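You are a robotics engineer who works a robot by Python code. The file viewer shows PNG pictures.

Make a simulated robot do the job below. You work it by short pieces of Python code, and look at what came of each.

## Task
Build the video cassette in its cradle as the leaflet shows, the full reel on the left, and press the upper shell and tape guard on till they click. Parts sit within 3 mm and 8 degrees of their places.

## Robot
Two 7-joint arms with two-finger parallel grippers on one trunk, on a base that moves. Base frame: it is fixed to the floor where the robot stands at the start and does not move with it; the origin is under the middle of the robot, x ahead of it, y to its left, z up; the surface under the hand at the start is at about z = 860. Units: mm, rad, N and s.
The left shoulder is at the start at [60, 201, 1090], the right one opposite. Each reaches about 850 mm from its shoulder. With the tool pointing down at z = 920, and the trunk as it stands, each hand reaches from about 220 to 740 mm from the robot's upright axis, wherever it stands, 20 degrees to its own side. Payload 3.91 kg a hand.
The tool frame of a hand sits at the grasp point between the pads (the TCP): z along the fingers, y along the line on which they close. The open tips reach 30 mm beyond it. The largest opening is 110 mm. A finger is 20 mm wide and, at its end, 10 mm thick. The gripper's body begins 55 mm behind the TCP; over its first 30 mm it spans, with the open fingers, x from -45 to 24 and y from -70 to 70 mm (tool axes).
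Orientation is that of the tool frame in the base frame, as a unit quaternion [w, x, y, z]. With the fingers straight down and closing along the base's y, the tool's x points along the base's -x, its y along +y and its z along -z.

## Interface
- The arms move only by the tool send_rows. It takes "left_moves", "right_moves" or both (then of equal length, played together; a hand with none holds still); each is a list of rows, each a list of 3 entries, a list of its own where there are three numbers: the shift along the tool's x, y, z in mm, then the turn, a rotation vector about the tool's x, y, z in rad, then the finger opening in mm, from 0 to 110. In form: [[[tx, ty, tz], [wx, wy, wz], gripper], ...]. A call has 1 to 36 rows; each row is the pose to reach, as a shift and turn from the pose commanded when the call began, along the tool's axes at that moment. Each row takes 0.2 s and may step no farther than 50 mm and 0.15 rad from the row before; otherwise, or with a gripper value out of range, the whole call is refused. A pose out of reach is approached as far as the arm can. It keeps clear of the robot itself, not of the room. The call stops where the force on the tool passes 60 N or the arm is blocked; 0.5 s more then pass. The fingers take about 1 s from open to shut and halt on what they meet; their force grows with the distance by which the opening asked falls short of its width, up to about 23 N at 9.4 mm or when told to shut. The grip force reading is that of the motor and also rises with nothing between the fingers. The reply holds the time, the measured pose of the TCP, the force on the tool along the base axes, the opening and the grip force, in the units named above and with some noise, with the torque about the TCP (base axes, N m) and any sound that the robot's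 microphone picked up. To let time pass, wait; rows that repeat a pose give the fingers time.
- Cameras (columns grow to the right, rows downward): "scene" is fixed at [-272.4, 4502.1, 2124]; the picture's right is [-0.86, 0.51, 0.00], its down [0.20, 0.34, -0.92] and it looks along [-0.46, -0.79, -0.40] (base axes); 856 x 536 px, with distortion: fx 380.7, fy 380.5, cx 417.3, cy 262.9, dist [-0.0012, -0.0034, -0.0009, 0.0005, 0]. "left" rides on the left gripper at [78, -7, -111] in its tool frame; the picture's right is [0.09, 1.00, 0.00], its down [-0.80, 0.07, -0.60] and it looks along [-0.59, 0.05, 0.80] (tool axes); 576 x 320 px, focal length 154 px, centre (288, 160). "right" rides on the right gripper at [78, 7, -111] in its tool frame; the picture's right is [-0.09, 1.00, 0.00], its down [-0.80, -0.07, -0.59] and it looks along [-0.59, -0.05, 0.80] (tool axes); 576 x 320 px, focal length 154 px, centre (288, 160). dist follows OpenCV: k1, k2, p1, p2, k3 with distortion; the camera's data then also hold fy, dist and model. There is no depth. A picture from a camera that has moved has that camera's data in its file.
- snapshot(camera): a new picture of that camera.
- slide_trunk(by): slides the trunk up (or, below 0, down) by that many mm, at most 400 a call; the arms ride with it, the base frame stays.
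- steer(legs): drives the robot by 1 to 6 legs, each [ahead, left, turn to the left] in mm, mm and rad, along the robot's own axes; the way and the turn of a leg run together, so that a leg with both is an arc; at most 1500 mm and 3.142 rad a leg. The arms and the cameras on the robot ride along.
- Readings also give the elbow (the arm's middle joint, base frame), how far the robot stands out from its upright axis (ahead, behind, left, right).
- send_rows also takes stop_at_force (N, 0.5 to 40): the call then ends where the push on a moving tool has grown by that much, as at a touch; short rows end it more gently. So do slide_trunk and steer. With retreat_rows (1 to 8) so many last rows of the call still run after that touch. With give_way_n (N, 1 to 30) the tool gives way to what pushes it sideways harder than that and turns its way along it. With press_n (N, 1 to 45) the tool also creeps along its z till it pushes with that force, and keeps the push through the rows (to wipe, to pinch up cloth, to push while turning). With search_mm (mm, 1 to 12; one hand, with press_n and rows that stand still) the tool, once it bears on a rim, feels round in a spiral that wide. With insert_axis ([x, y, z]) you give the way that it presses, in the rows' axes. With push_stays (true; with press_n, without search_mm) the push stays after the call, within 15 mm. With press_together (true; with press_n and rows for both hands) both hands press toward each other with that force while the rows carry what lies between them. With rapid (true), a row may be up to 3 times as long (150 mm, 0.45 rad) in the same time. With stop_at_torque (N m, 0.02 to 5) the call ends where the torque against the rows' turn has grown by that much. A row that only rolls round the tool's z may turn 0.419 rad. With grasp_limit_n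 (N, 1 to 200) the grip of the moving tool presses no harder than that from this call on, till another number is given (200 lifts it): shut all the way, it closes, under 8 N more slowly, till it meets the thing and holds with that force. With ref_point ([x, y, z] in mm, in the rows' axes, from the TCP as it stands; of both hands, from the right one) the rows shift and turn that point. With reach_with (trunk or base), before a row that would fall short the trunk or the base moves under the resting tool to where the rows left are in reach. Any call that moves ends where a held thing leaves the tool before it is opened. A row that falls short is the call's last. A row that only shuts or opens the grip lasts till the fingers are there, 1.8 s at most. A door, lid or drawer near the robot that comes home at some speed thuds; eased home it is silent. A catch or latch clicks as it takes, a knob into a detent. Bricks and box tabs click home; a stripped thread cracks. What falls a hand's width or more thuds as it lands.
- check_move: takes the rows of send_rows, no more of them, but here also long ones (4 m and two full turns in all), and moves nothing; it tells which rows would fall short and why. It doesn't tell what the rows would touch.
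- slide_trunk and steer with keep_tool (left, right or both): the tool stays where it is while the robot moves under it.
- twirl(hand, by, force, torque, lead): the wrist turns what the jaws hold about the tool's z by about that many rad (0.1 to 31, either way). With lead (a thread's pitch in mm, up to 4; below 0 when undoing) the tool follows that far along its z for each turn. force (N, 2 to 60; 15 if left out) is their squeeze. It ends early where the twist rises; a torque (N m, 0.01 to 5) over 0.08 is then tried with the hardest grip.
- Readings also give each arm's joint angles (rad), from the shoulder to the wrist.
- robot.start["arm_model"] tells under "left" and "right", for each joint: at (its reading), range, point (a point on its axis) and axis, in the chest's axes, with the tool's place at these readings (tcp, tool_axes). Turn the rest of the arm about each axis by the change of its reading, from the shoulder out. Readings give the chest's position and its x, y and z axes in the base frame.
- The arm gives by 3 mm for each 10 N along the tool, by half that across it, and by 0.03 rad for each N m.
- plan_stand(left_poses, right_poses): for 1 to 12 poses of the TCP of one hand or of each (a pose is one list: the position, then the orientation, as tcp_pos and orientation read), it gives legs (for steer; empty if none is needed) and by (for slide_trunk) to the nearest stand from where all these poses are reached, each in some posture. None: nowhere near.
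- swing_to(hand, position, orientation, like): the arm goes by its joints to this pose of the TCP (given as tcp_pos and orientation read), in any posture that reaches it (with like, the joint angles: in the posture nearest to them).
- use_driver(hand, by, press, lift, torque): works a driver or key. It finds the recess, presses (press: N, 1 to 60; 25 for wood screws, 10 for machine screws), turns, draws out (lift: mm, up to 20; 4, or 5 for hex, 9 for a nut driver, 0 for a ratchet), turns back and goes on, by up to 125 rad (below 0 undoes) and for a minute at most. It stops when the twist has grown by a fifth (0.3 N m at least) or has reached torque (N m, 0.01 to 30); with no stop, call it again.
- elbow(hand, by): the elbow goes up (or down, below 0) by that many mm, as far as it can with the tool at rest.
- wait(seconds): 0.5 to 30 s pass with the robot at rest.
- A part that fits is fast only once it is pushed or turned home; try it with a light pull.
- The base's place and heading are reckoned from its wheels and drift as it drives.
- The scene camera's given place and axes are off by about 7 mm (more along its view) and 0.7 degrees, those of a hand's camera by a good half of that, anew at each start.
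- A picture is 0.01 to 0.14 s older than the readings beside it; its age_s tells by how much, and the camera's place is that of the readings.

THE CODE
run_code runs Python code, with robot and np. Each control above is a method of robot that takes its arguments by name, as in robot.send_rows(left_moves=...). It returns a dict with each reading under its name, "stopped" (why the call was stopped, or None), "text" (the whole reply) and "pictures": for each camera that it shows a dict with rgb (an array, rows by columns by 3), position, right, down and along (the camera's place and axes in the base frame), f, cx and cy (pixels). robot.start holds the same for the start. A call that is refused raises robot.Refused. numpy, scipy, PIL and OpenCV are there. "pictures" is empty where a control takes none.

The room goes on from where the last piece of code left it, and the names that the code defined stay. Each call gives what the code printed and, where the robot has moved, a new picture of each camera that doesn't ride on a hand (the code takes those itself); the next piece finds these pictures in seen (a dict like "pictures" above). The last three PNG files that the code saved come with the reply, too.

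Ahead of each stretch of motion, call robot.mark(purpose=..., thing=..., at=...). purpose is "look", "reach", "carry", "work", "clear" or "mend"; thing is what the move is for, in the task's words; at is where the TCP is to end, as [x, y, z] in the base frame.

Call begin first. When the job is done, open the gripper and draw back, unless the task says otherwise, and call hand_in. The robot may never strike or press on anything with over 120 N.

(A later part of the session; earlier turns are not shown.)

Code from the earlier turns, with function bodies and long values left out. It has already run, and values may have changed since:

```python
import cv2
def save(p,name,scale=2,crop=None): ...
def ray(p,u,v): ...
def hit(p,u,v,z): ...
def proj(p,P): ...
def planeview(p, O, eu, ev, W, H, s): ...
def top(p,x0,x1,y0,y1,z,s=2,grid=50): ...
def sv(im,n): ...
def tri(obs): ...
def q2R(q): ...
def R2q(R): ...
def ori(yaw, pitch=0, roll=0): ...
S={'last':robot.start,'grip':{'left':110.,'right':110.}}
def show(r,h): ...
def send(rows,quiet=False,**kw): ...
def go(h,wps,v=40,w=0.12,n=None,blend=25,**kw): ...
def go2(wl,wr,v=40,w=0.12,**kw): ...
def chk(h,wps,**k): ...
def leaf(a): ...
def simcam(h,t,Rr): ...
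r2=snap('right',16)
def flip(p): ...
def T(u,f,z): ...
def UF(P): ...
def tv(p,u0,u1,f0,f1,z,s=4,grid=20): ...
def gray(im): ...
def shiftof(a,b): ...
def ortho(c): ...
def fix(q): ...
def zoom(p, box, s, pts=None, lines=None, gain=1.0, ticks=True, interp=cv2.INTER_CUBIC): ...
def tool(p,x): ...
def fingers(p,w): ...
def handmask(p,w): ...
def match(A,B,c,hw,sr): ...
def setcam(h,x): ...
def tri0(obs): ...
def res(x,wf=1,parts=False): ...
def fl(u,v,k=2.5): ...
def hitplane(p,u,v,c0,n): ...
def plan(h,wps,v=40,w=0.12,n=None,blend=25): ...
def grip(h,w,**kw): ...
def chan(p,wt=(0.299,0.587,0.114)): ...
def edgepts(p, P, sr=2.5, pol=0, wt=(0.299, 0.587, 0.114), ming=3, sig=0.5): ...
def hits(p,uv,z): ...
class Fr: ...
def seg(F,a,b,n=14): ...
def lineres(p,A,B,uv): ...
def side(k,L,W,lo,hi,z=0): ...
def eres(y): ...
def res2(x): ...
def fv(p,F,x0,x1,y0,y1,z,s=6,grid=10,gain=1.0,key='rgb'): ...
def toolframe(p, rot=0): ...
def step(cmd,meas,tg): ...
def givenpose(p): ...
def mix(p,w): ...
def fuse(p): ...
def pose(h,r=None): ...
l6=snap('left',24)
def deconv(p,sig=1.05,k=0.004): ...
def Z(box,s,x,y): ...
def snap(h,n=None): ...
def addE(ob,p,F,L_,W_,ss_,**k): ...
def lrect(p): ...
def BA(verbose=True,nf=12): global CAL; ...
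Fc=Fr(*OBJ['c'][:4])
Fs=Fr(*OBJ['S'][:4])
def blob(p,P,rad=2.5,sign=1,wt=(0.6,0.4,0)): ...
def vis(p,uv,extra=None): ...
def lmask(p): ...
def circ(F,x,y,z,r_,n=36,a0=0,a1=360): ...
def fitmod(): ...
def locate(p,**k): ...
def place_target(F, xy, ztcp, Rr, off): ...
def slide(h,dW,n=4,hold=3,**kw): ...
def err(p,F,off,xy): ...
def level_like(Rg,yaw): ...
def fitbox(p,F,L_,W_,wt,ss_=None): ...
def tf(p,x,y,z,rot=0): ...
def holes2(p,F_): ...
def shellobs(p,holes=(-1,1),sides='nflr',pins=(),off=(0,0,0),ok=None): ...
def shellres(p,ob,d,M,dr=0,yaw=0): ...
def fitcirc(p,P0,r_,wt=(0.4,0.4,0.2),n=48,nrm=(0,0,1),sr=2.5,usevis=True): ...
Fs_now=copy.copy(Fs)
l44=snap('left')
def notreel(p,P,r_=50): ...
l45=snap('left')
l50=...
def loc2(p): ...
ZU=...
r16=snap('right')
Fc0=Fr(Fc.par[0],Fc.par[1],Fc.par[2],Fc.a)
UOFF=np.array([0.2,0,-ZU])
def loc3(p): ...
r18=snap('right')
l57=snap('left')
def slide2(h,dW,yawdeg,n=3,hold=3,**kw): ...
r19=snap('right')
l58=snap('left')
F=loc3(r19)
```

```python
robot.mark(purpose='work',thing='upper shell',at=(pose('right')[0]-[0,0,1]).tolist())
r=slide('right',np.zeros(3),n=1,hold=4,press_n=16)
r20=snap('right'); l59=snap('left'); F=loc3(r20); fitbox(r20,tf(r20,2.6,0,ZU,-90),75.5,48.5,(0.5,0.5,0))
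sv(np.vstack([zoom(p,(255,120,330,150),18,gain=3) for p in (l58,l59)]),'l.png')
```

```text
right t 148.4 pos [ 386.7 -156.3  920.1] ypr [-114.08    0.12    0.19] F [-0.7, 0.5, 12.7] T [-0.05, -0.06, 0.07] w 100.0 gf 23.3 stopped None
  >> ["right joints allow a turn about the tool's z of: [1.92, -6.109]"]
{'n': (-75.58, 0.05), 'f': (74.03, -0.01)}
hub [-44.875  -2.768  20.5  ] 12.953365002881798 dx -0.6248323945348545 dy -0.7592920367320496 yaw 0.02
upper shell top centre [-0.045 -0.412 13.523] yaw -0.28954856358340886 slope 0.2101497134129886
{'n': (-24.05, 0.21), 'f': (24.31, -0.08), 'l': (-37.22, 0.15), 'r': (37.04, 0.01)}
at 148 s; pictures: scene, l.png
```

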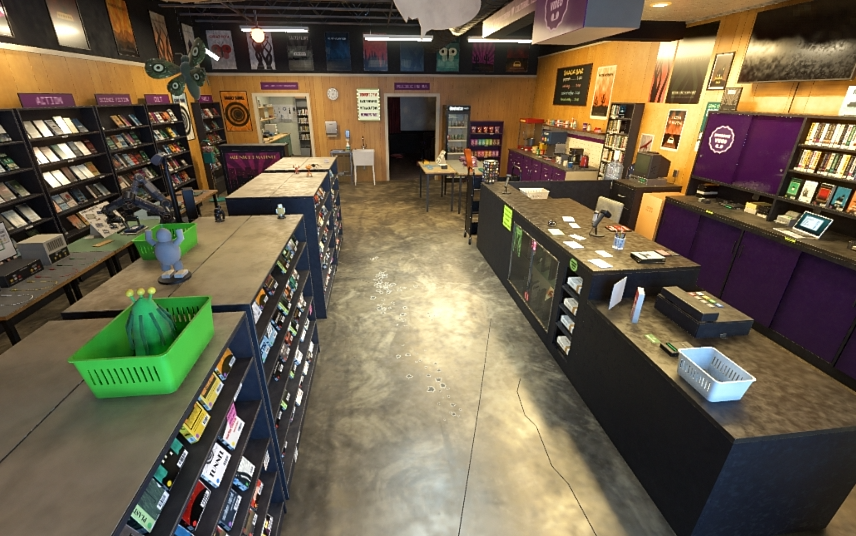

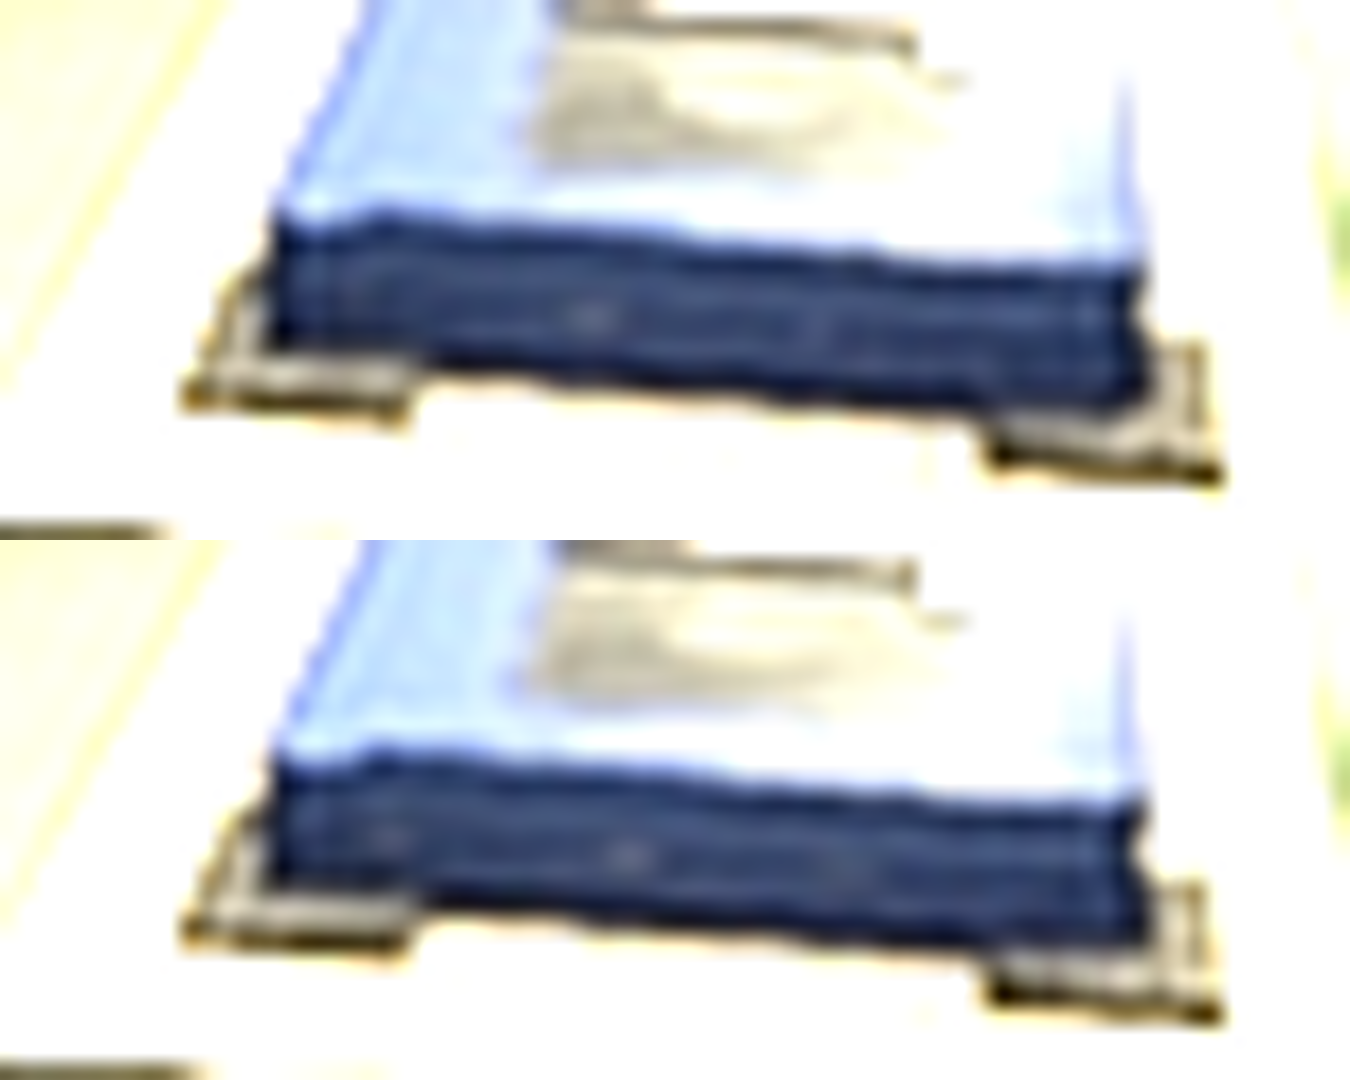

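```python
def endface(p):
    out=[]
    for z0,wt in ((13,(0.3,0.3,0.4)),(-12,(0.6,0.4,0))):
        uv=edgepts(p,seg(Fs_now,(-92,-25,z0),(-92,25,z0),20),wt=wt); out.append(np.mean([Fs_now.inv(hitplane(p,*c,Fs_now(-92,0,0),Fs.M[0]))[2] for c in uv]))
    print('end face top, bottom, height',np.round(out,2),round(out[0]-out[1],2))
for p in (l56,l57,l58,l59): endface(p)
r=slide('right',np.array([0,0,3.]),n=2,hold=3)
r21=snap('right'); l60=snap('left'); F=loc3(r21); endface(l60)
sv(np.vstack([zoom(p,(255,120,330,150),18,gain=2.5) for p in (l59,l60)]),'l.png')
```

```text
numpy/_core/fromnumeric.py:3860: RuntimeWarning: Mean of empty slice.
  return _methods._mean(a, axis=axis, dtype=dtype,
numpy/_core/_methods.py:144: RuntimeWarning: invalid value encountered in scalar divide
  ret = ret.dtype.type(ret / rcount)
end face top, bottom, height [  nan -9.51] nan
end face top, bottom, height [14.27 -9.5 ] 23.78
end face top, bottom, height [12.34 -9.7 ] 22.04
end face top, bottom, height [12.57 -9.44] 22.01
right t 149.5 pos [ 386.7 -156.3  920.1] ypr [-114.08    0.12    0.19] F [-0.1, 0.0, 7.6] T [-0.09, -0.05, 0.04] w 100.0 gf 23.0 stopped None
  >> ["right joints allow a turn about the tool's z of: [1.92, -6.109]"]
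{'n': (-75.56, 0.04), 'f': (74.03, -0.01)}
hub [-44.876  -2.76   20.5  ] 12.95620955528049 dx -0.6256413524703873 dy -0.7532190275490388 yaw 0.015
upper shell top centre [-0.052 -0.414 13.518] yaw -0.28296803054450687 slope 0.20401783295653786
end face top, bottom, height [12.44 -9.52] 21.97
at 150 s; pictures: scene, l.png
```

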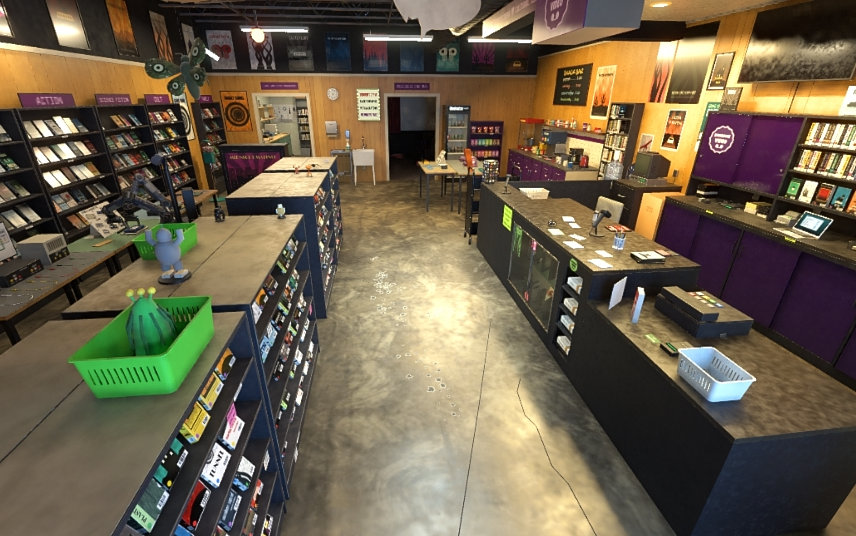

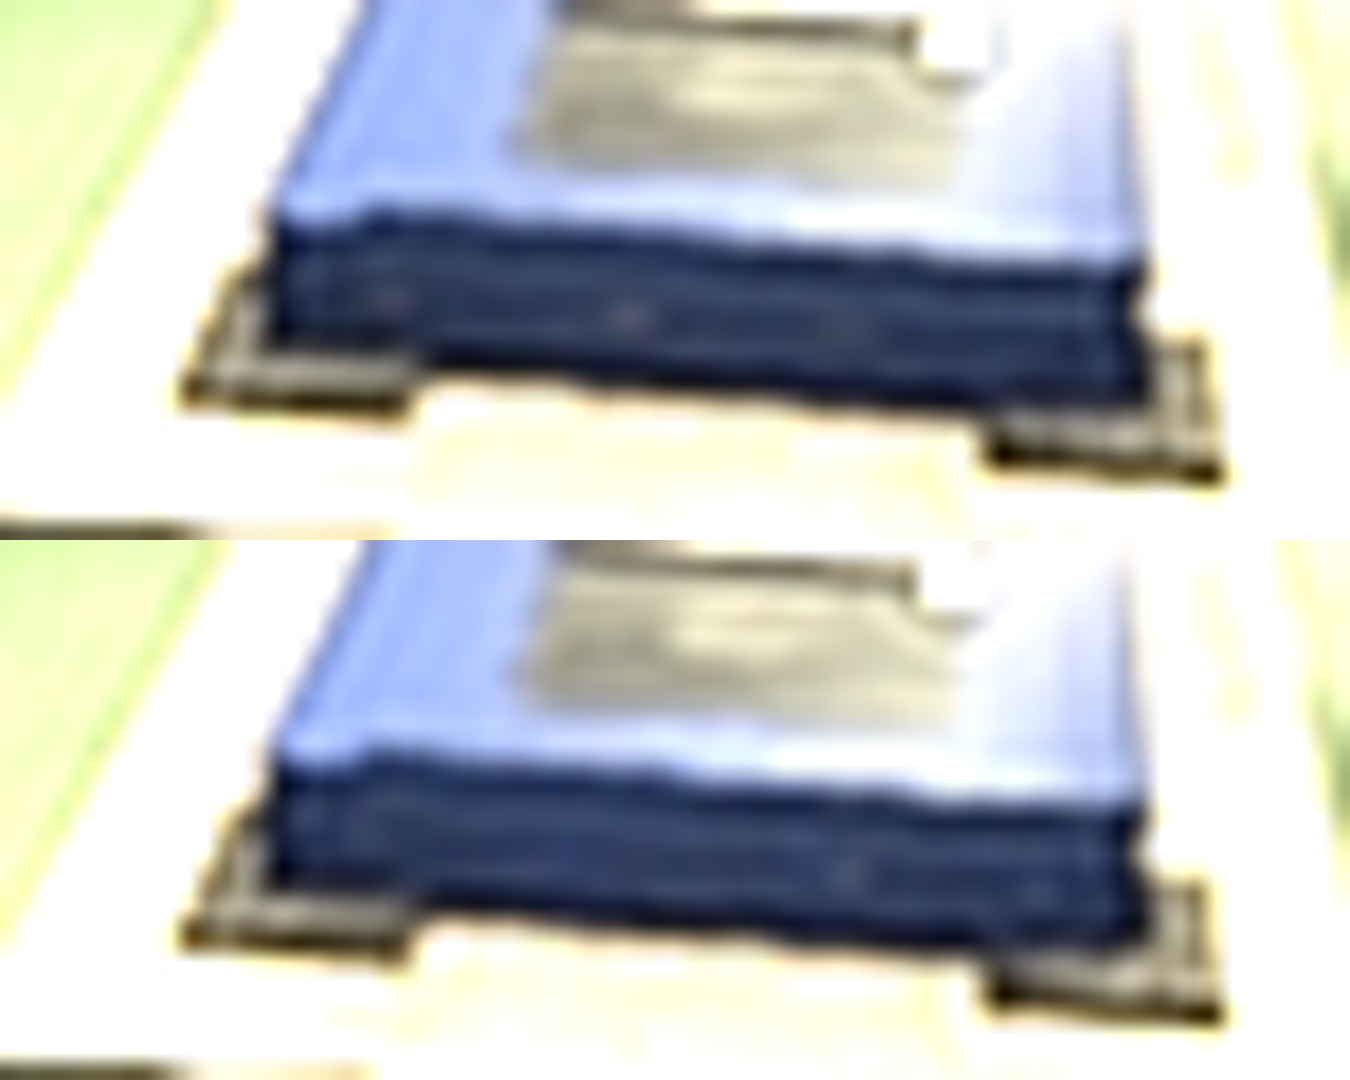

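```python
r=slide('right',np.array([0,0,5.6]),n=3,hold=3)
r22=snap('right'); l61=snap('left'); F=loc3(r22); endface(l61)
sv(np.vstack([zoom(p,(255,120,330,150),18,gain=2.5) for p in (l60,l61)]),'l.png')
```

```text
right t 150.8 pos [ 386.9 -156.6  923.8] ypr [-114.08   -0.06   -0.1 ] F [1.2, 0.7, -3.1] T [0.05, -0.02, 0.08] w 100.0 gf 23.1 stopped None
  >> ["right joints allow a turn about the tool's z of: [1.92, -6.109]"]
{'n': (-75.9, 0.01), 'f': (74.41, -0.15)}
hub [-44.717  -3.061  20.5  ] 12.983594413105454 dx -0.4666599247192934 dy -0.799977871437826 yaw -0.06999999999999999
upper shell top centre [-0.096 -0.695 17.364] yaw -0.14748095998672436 slope -0.052374517430848755
end face top, bottom, height [15.86 -7.13] 22.98
at 151 s; pictures: scene, l.png
```

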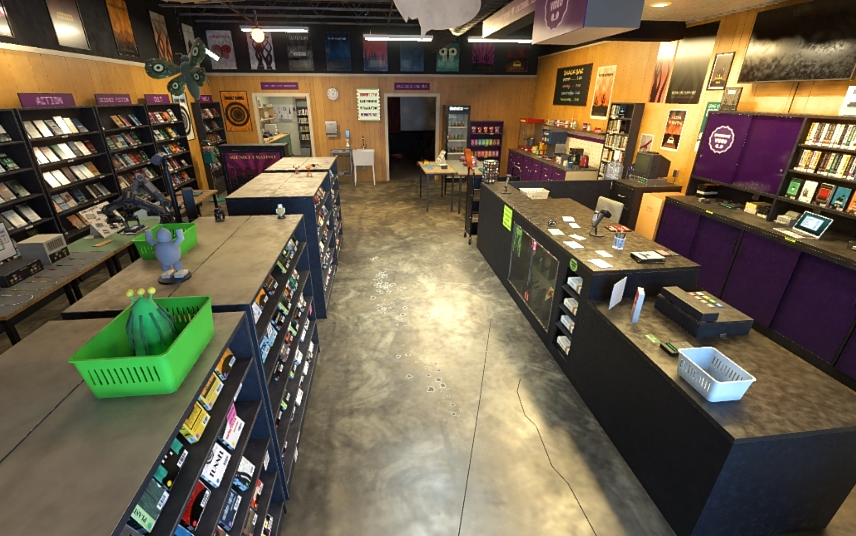

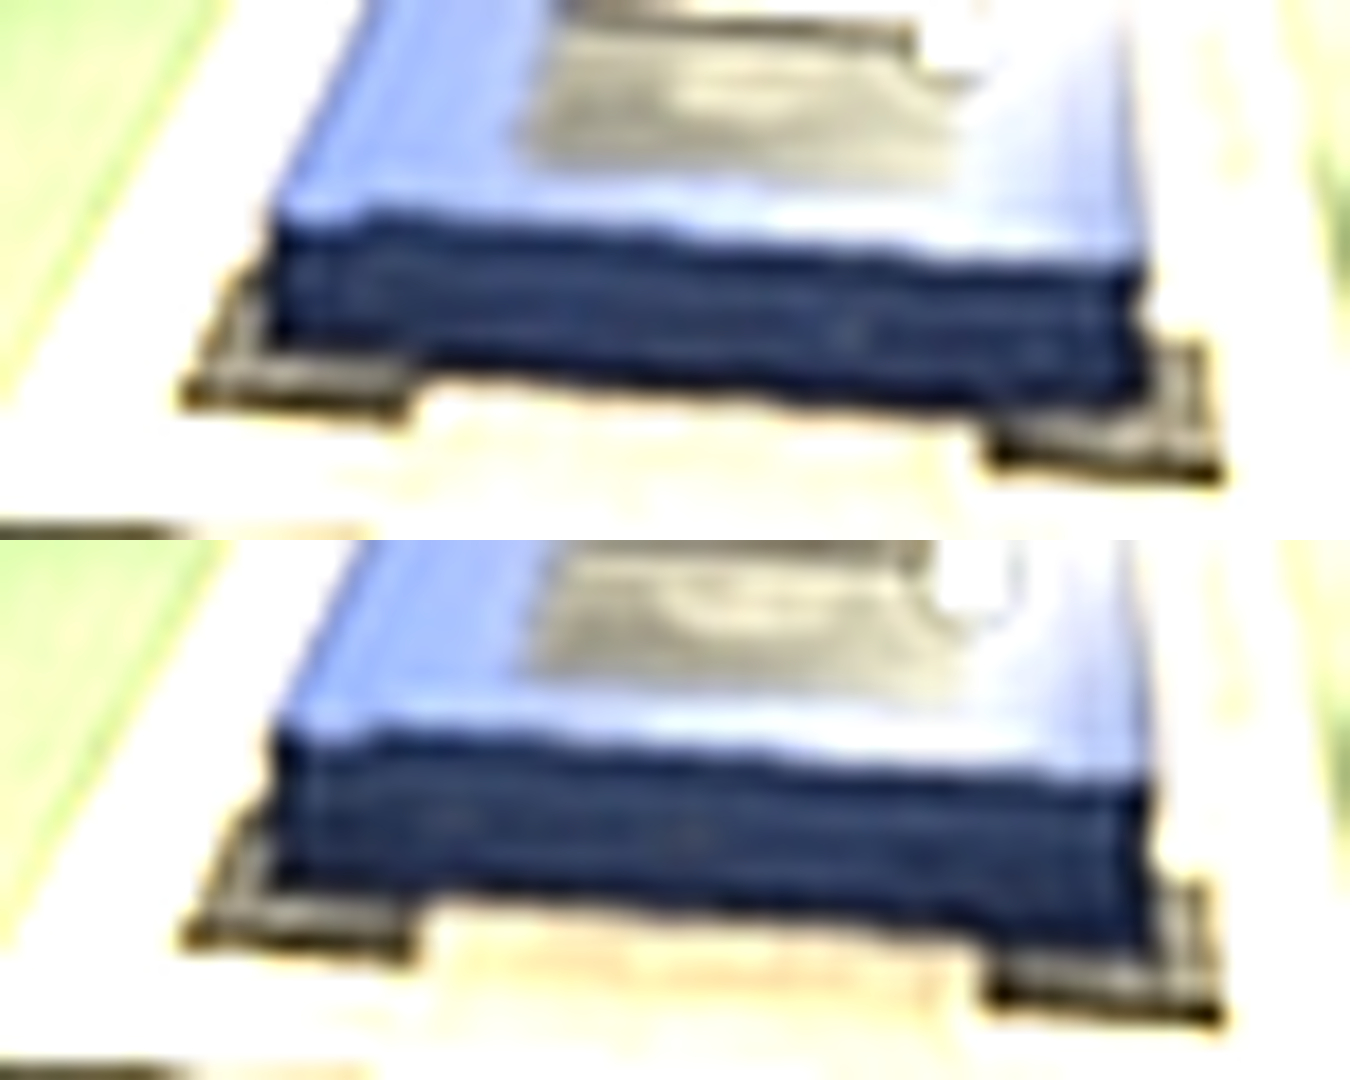

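```python
r=slide('right',np.array([0,0,-4.3]),n=3,hold=1)
r23=snap('right'); l62=snap('left'); F=loc3(r23); endface(l62)
if F.inv(tool(r23,UOFF))[2]<14.8:
    robot.mark(purpose='clear',thing='upper shell',at=(pose('right')[0]+[0,0,50]).tolist())
    r=grip('right',110); r24=snap('right')
sv(np.vstack([tv(p,-100,125,-80,-15,879,7,10,) for p in (r2,r16,l50)]),'s.png')
sv(np.hstack([zoom(r16,(385,25,445,85),13,gain=2.5),zoom(l50,(400,15,460,75),13,gain=2.5)]),'r.png')
sv(np.vstack([zoom(l44,(180,155,300,185),13,gain=3),zoom(l6,(0,102,120,132),13,gain=3),zoom(l45,(180,155,300,185),13,gain=3)]),'l.png')
```

```text
right t 152.0 pos [ 386.8 -156.7  919.8] ypr [-114.08    0.03   -0.16] F [-0.3, 1.2, 2.0] T [-0.1, -0.1, 0.03] w 100.0 gf 23.1 stopped None
  >> ["right joints allow a turn about the tool's z of: [1.92, -6.109]"]
{'n': (-74.61, 0.01), 'f': (74.25, -0.05)}
hub [-44.433  -2.111  20.5  ] 12.892371468932126 dx -0.18337916944212507 dy -0.19570796326794868 yaw -0.02
upper shell top centre [ 0.107 -0.208 13.012] yaw -0.15309160181580878 slope 0.08883877894948
end face top, bottom, height [12.7  -9.34] 22.04
right t 152.8 pos [ 387.6 -156.   918.7] ypr [-114.08    0.13   -0.22] F [-0.8, 0.8, 0.3] T [0.01, 0.05, 0.0] w 109.9 gf 0.0 stopped None
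  >> ["right joints allow a turn about the tool's z of: [1.92, -6.109]"]
at 153 s; pictures: scene, s.png, r.png, l.png
```

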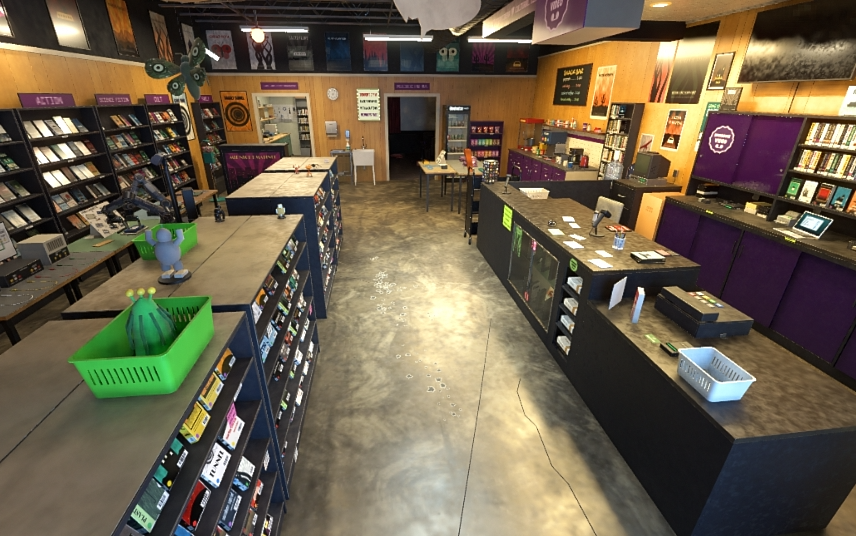

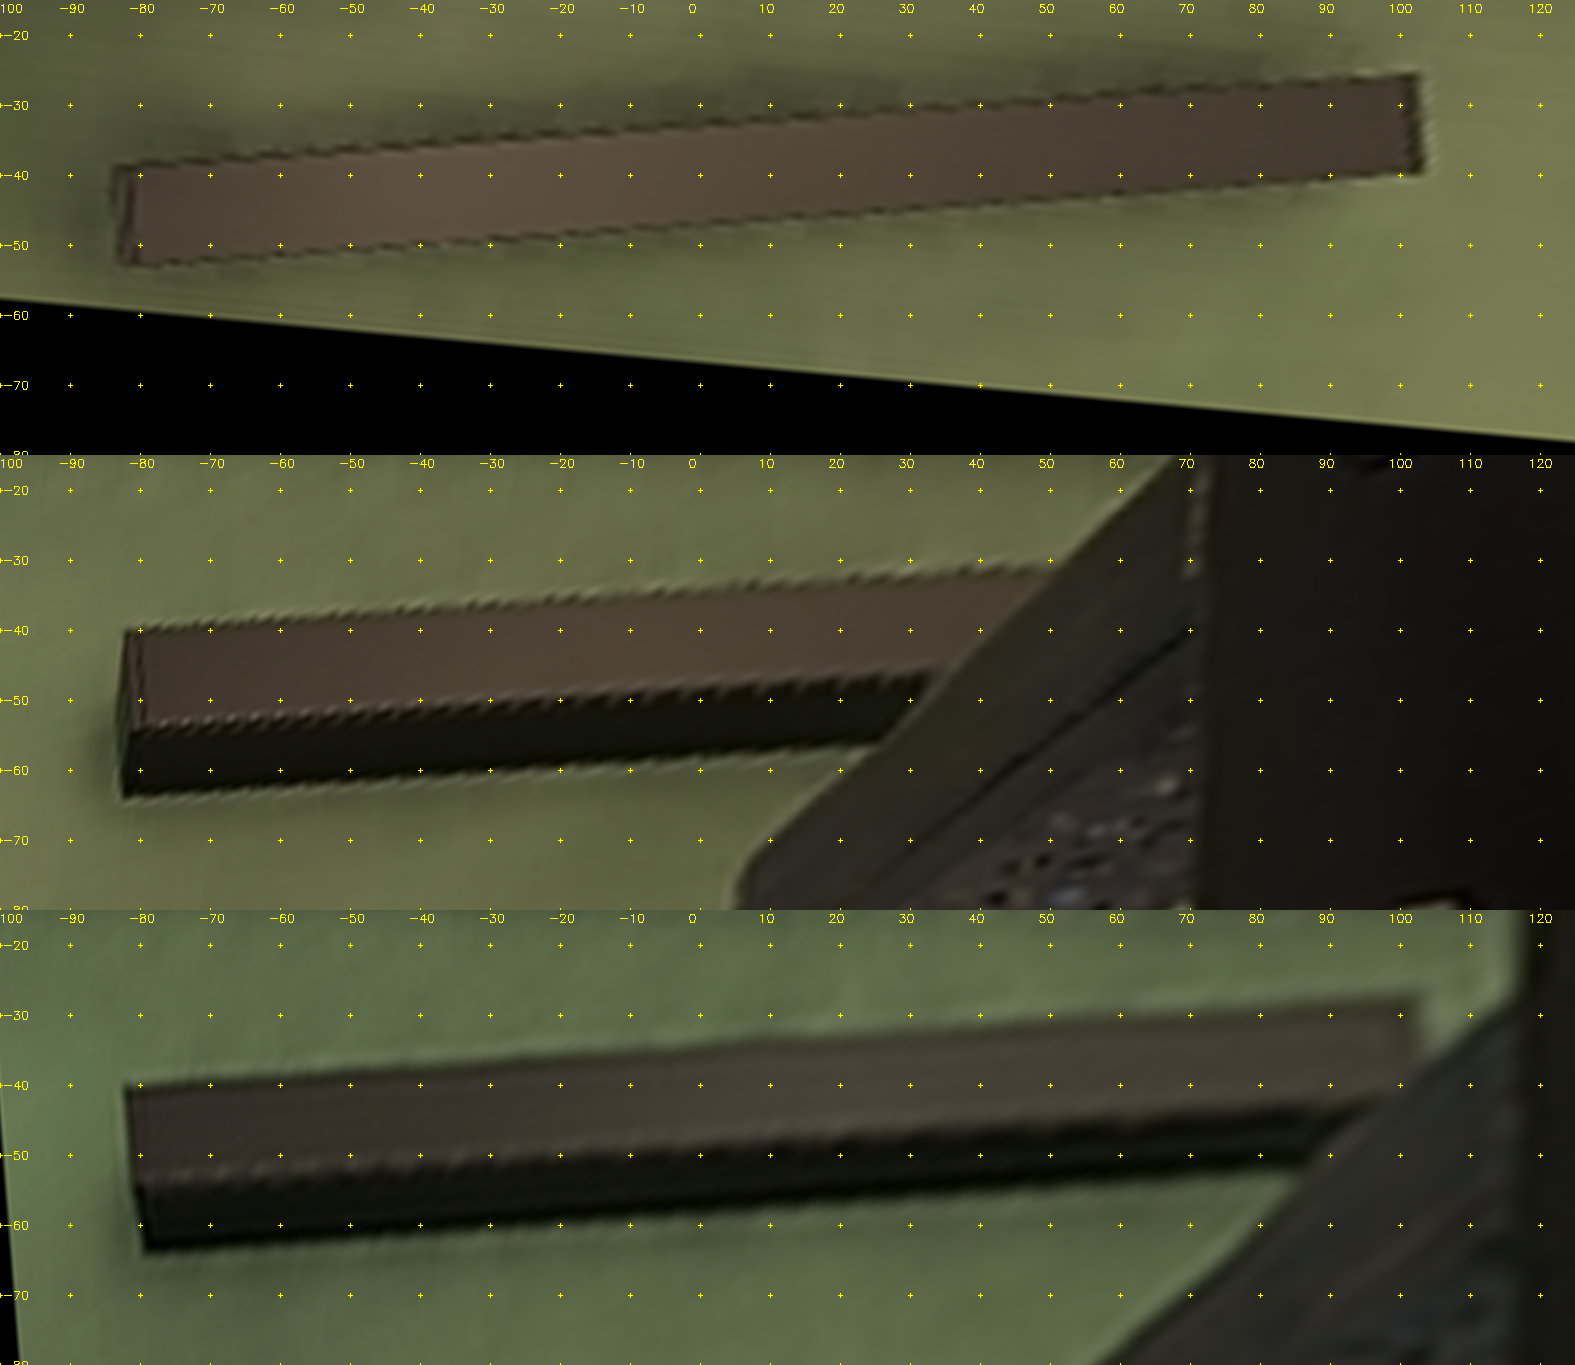

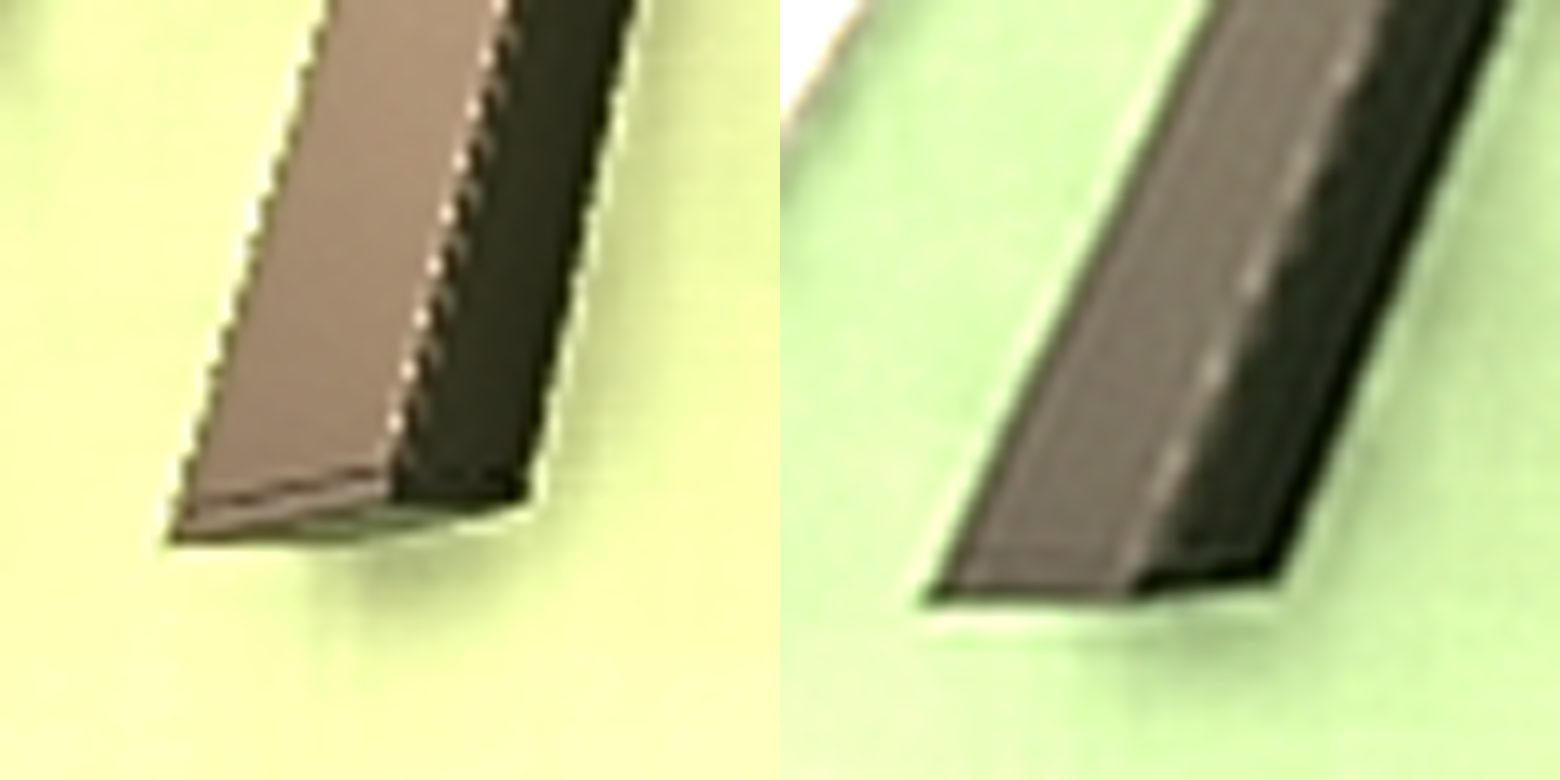

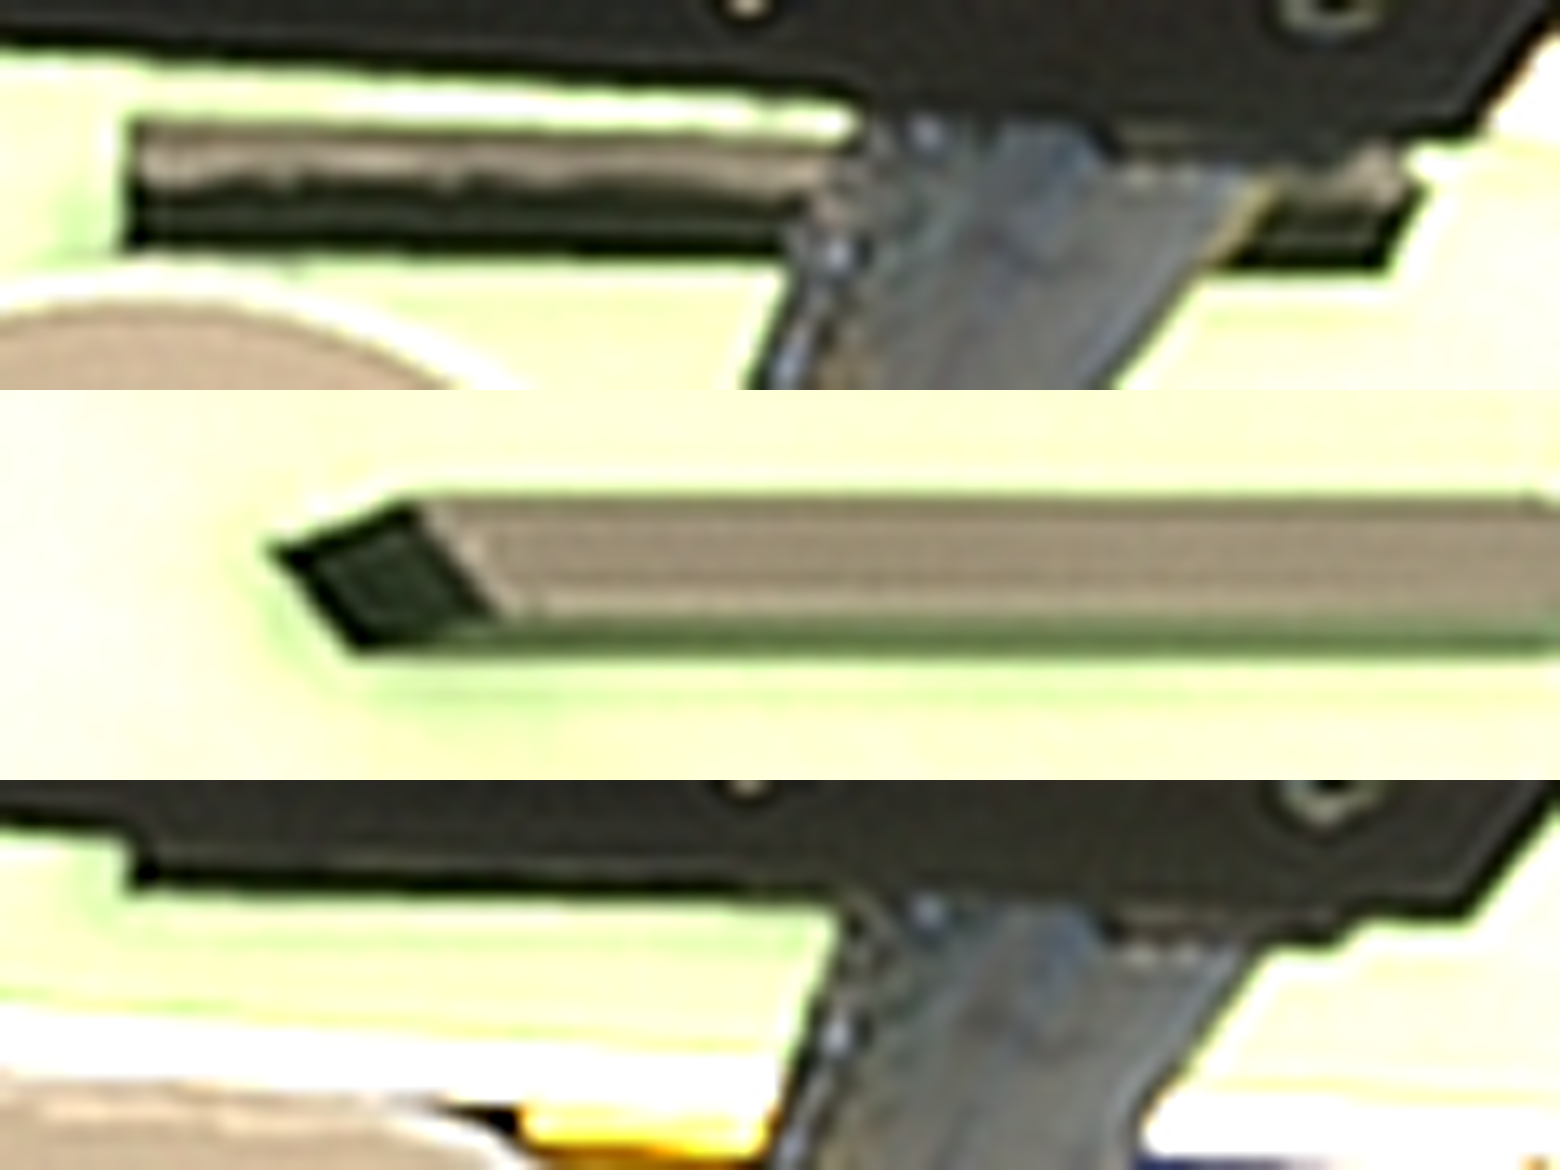

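```python
import inspect
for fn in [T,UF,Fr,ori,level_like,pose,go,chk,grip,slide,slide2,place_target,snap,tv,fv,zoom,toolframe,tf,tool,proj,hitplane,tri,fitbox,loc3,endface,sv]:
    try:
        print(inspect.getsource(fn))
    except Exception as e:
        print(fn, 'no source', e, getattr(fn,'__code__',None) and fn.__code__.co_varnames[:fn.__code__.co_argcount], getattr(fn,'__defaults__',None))
print(pose('right'), pose('left'))
```

```text
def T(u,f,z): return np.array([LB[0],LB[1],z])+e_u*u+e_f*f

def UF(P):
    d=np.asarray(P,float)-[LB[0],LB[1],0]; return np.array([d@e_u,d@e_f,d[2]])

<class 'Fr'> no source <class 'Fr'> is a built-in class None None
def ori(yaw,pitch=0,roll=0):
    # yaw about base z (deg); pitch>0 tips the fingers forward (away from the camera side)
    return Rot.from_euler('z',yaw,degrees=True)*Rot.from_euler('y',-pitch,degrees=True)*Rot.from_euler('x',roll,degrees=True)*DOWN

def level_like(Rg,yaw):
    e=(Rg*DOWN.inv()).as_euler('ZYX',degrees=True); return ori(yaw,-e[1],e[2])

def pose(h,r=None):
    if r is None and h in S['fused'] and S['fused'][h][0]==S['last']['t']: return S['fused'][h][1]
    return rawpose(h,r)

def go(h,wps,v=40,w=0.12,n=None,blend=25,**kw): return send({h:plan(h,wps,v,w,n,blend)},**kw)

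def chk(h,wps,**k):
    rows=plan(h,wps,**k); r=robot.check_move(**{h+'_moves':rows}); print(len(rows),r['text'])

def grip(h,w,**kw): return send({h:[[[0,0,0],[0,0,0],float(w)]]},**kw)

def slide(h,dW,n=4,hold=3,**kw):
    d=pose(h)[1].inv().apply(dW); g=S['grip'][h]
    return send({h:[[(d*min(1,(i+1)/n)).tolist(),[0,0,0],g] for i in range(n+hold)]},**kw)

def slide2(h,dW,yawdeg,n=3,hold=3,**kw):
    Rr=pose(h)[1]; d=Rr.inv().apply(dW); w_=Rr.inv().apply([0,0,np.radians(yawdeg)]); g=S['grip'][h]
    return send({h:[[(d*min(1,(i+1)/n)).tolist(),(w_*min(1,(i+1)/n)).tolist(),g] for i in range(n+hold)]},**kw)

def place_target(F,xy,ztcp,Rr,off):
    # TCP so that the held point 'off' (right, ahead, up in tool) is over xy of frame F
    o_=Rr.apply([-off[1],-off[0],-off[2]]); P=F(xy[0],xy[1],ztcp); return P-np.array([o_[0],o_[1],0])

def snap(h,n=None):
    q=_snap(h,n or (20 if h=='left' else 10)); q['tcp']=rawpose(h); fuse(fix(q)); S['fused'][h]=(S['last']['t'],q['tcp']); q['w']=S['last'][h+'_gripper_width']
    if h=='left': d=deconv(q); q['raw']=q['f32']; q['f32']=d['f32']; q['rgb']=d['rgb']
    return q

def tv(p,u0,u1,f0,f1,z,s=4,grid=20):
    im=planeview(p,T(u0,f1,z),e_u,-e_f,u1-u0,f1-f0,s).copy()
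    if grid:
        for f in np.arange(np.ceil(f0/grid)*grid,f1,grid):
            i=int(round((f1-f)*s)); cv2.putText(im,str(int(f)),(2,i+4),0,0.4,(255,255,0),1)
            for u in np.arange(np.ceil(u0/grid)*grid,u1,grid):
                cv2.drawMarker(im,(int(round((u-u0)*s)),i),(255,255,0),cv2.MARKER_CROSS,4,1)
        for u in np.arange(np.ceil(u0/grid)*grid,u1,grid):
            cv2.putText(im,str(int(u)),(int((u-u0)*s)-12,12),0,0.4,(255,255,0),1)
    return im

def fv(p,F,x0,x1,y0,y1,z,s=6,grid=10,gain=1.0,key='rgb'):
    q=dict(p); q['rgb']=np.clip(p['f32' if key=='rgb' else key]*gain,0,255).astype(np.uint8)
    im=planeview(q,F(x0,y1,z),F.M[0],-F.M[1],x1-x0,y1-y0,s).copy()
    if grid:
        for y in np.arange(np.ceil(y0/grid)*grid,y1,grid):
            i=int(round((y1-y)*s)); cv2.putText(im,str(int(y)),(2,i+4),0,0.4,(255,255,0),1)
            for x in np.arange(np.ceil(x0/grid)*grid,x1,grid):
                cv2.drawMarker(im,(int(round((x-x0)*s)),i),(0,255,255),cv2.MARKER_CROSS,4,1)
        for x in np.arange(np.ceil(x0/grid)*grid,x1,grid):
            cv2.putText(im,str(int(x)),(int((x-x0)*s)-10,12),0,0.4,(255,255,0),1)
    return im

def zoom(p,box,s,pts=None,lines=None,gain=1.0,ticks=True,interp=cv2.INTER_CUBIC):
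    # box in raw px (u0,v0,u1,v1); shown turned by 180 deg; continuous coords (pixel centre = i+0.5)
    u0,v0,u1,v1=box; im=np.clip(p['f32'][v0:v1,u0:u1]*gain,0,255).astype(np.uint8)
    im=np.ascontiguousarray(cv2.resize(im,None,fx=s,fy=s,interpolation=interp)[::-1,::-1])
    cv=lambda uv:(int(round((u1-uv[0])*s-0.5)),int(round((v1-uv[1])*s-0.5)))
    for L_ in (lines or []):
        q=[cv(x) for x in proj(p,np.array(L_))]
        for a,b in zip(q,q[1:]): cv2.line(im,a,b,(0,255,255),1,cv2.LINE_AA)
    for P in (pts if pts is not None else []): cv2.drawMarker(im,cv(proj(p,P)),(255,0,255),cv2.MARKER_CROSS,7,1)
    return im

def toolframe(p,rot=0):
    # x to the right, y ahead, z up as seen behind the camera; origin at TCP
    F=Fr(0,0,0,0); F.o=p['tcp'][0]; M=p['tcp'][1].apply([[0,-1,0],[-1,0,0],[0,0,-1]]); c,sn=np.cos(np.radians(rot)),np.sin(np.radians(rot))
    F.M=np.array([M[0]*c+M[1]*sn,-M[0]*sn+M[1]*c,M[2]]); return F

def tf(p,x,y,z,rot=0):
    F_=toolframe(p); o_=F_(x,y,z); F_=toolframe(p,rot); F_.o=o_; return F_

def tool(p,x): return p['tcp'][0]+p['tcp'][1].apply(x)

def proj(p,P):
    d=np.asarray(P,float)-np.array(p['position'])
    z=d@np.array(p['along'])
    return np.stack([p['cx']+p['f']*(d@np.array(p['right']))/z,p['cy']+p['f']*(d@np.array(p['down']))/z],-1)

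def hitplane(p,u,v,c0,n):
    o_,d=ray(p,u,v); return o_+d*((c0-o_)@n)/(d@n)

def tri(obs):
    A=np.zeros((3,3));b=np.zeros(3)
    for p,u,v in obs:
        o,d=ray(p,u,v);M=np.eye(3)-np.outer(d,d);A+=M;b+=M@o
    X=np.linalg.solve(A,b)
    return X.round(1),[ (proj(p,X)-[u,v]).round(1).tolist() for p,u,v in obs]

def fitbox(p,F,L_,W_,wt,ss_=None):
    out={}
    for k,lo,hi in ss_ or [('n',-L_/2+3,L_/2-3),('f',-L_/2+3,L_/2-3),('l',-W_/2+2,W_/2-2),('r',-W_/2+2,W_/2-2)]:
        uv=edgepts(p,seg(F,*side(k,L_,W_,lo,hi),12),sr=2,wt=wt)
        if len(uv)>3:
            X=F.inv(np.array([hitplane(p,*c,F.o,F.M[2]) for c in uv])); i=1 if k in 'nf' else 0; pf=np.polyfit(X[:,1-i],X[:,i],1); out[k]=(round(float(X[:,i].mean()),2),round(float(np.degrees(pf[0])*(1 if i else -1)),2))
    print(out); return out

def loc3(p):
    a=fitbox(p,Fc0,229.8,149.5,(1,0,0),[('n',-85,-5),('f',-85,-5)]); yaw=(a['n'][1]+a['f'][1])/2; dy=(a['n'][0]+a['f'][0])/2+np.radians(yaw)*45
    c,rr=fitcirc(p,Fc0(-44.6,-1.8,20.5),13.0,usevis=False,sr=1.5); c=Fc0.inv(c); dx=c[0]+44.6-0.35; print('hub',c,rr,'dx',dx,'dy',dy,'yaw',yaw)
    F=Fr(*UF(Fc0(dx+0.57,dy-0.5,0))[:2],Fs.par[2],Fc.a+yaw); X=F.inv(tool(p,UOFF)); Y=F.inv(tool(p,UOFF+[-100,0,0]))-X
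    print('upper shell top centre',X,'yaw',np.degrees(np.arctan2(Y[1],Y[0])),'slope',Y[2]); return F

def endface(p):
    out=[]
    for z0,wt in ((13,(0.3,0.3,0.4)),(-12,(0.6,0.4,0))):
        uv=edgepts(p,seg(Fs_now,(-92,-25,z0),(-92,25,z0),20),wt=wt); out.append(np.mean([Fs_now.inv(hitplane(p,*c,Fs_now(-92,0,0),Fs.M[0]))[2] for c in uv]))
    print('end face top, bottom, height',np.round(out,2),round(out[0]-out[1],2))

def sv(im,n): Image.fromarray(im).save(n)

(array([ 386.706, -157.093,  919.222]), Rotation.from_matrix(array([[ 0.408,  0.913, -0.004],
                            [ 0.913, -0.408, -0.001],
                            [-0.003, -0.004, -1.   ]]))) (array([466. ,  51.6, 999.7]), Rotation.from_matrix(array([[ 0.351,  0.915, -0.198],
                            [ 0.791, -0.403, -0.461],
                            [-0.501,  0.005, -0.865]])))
at 153 s; pictures: none, as the robot has not moved
```

```python
for nm in ['r2','r16','l50']:
    p=globals()[nm]; print(nm,UF(p['position']).round(1),UF(p['tcp'][0]).round(1))
sv(np.vstack([flip(r2) if False else np.ascontiguousarray(r2['rgb'][::-1,::-1]),np.ascontiguousarray(r16['rgb'][::-1,::-1]),np.ascontiguousarray(l50['rgb'][::-1,::-1])]),'a.png')
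sv(np.vstack([tv(r2,-100,120,-75,-5,877,5),tv(r16,-100,120,-75,-5,877,5),tv(l50,-100,120,-75,-5,877,5)]),'b.png')
import os; print(sorted(os.listdir('.')))
```

```text
r2 [ -68.3  -42.8 1123.6] [ -63.8   37.9 1024. ]
r16 [ -96.  -168.5 1052.6] [ -24.4 -174.5  946.5]
l50 [ -58.7 -183.4 1060. ] [  21.5 -176.6  945. ]
['.link', '.mark', '.new', '.shown', 'a.png', 'b.png', 'l.png', 'now.json', 'pics', 'printed.txt', 'r.png', 's.png']
at 153 s; pictures: a.png, b.png
```

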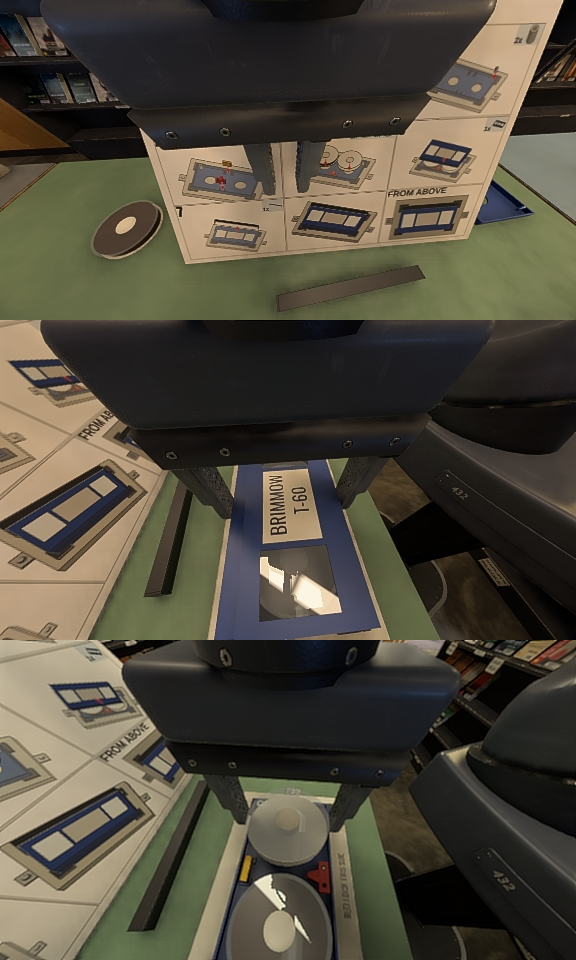

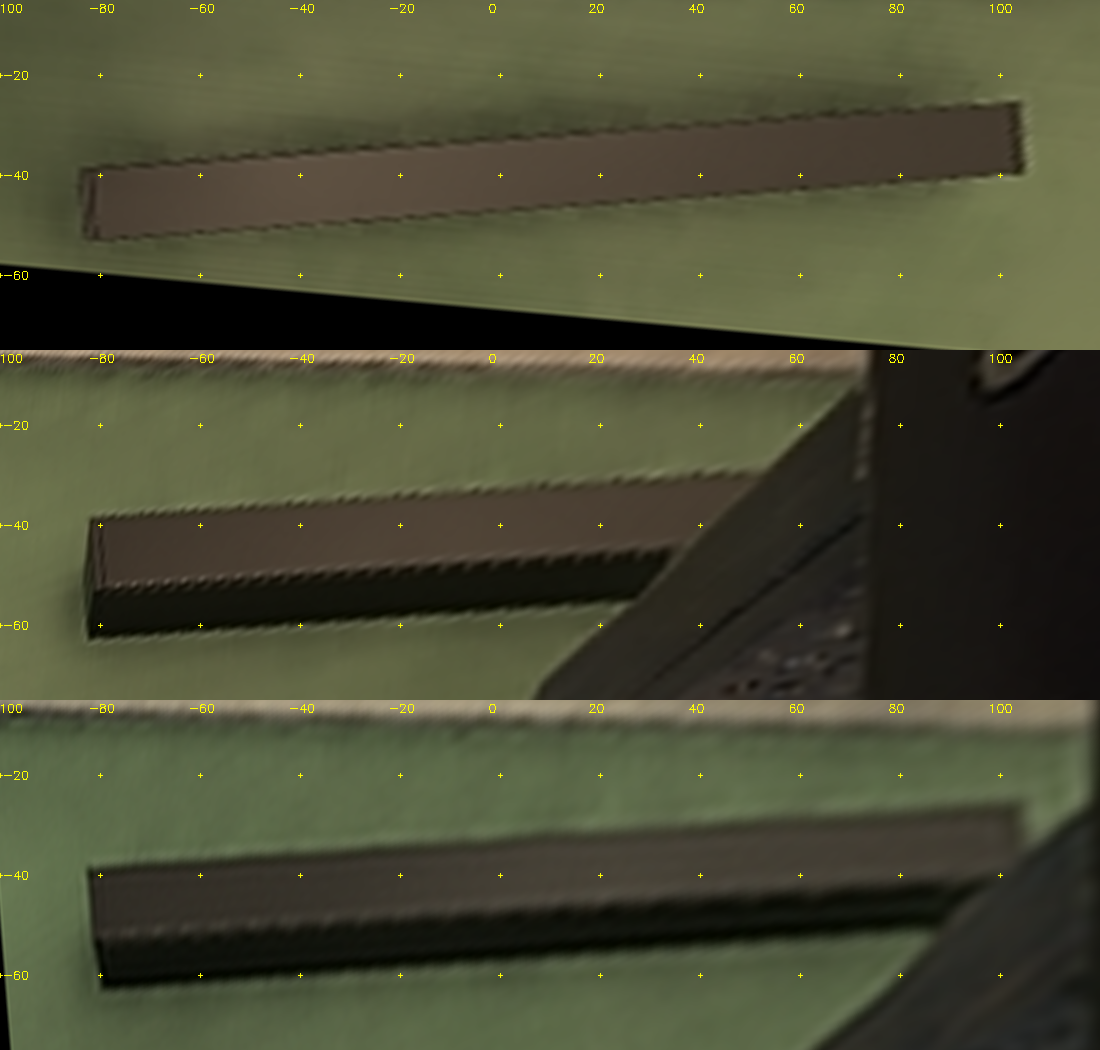

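```python
r25=snap('right'); l63=snap('left')
big=lambda p,s=2: cv2.resize(np.ascontiguousarray(p['rgb'][::-1,::-1]),None,fx=s,fy=s,interpolation=cv2.INTER_CUBIC)
sv(np.vstack([big(r25),big(l63)]),'a.png')
sv(zoom(r2,(100,50,400,135),5,gain=1.3),'b.png')
print(UF(Fs_now.o),Fs_now.a,UF(l63['position']))
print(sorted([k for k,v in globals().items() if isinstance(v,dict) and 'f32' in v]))
```

```text
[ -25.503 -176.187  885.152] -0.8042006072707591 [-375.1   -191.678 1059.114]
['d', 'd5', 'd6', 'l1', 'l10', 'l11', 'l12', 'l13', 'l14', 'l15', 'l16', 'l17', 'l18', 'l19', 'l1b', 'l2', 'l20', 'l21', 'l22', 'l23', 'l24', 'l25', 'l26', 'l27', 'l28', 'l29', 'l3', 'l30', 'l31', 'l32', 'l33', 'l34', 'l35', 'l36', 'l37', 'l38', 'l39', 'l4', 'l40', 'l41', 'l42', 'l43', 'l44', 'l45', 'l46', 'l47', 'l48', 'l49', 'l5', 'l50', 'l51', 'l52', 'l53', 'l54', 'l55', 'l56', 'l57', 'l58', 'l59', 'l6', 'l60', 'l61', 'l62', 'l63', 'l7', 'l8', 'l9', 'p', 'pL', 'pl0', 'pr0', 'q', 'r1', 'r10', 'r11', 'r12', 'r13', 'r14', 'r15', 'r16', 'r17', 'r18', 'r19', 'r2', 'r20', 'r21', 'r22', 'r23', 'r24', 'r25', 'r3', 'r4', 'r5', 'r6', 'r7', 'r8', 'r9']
at 153 s; pictures: a.png, b.png
```

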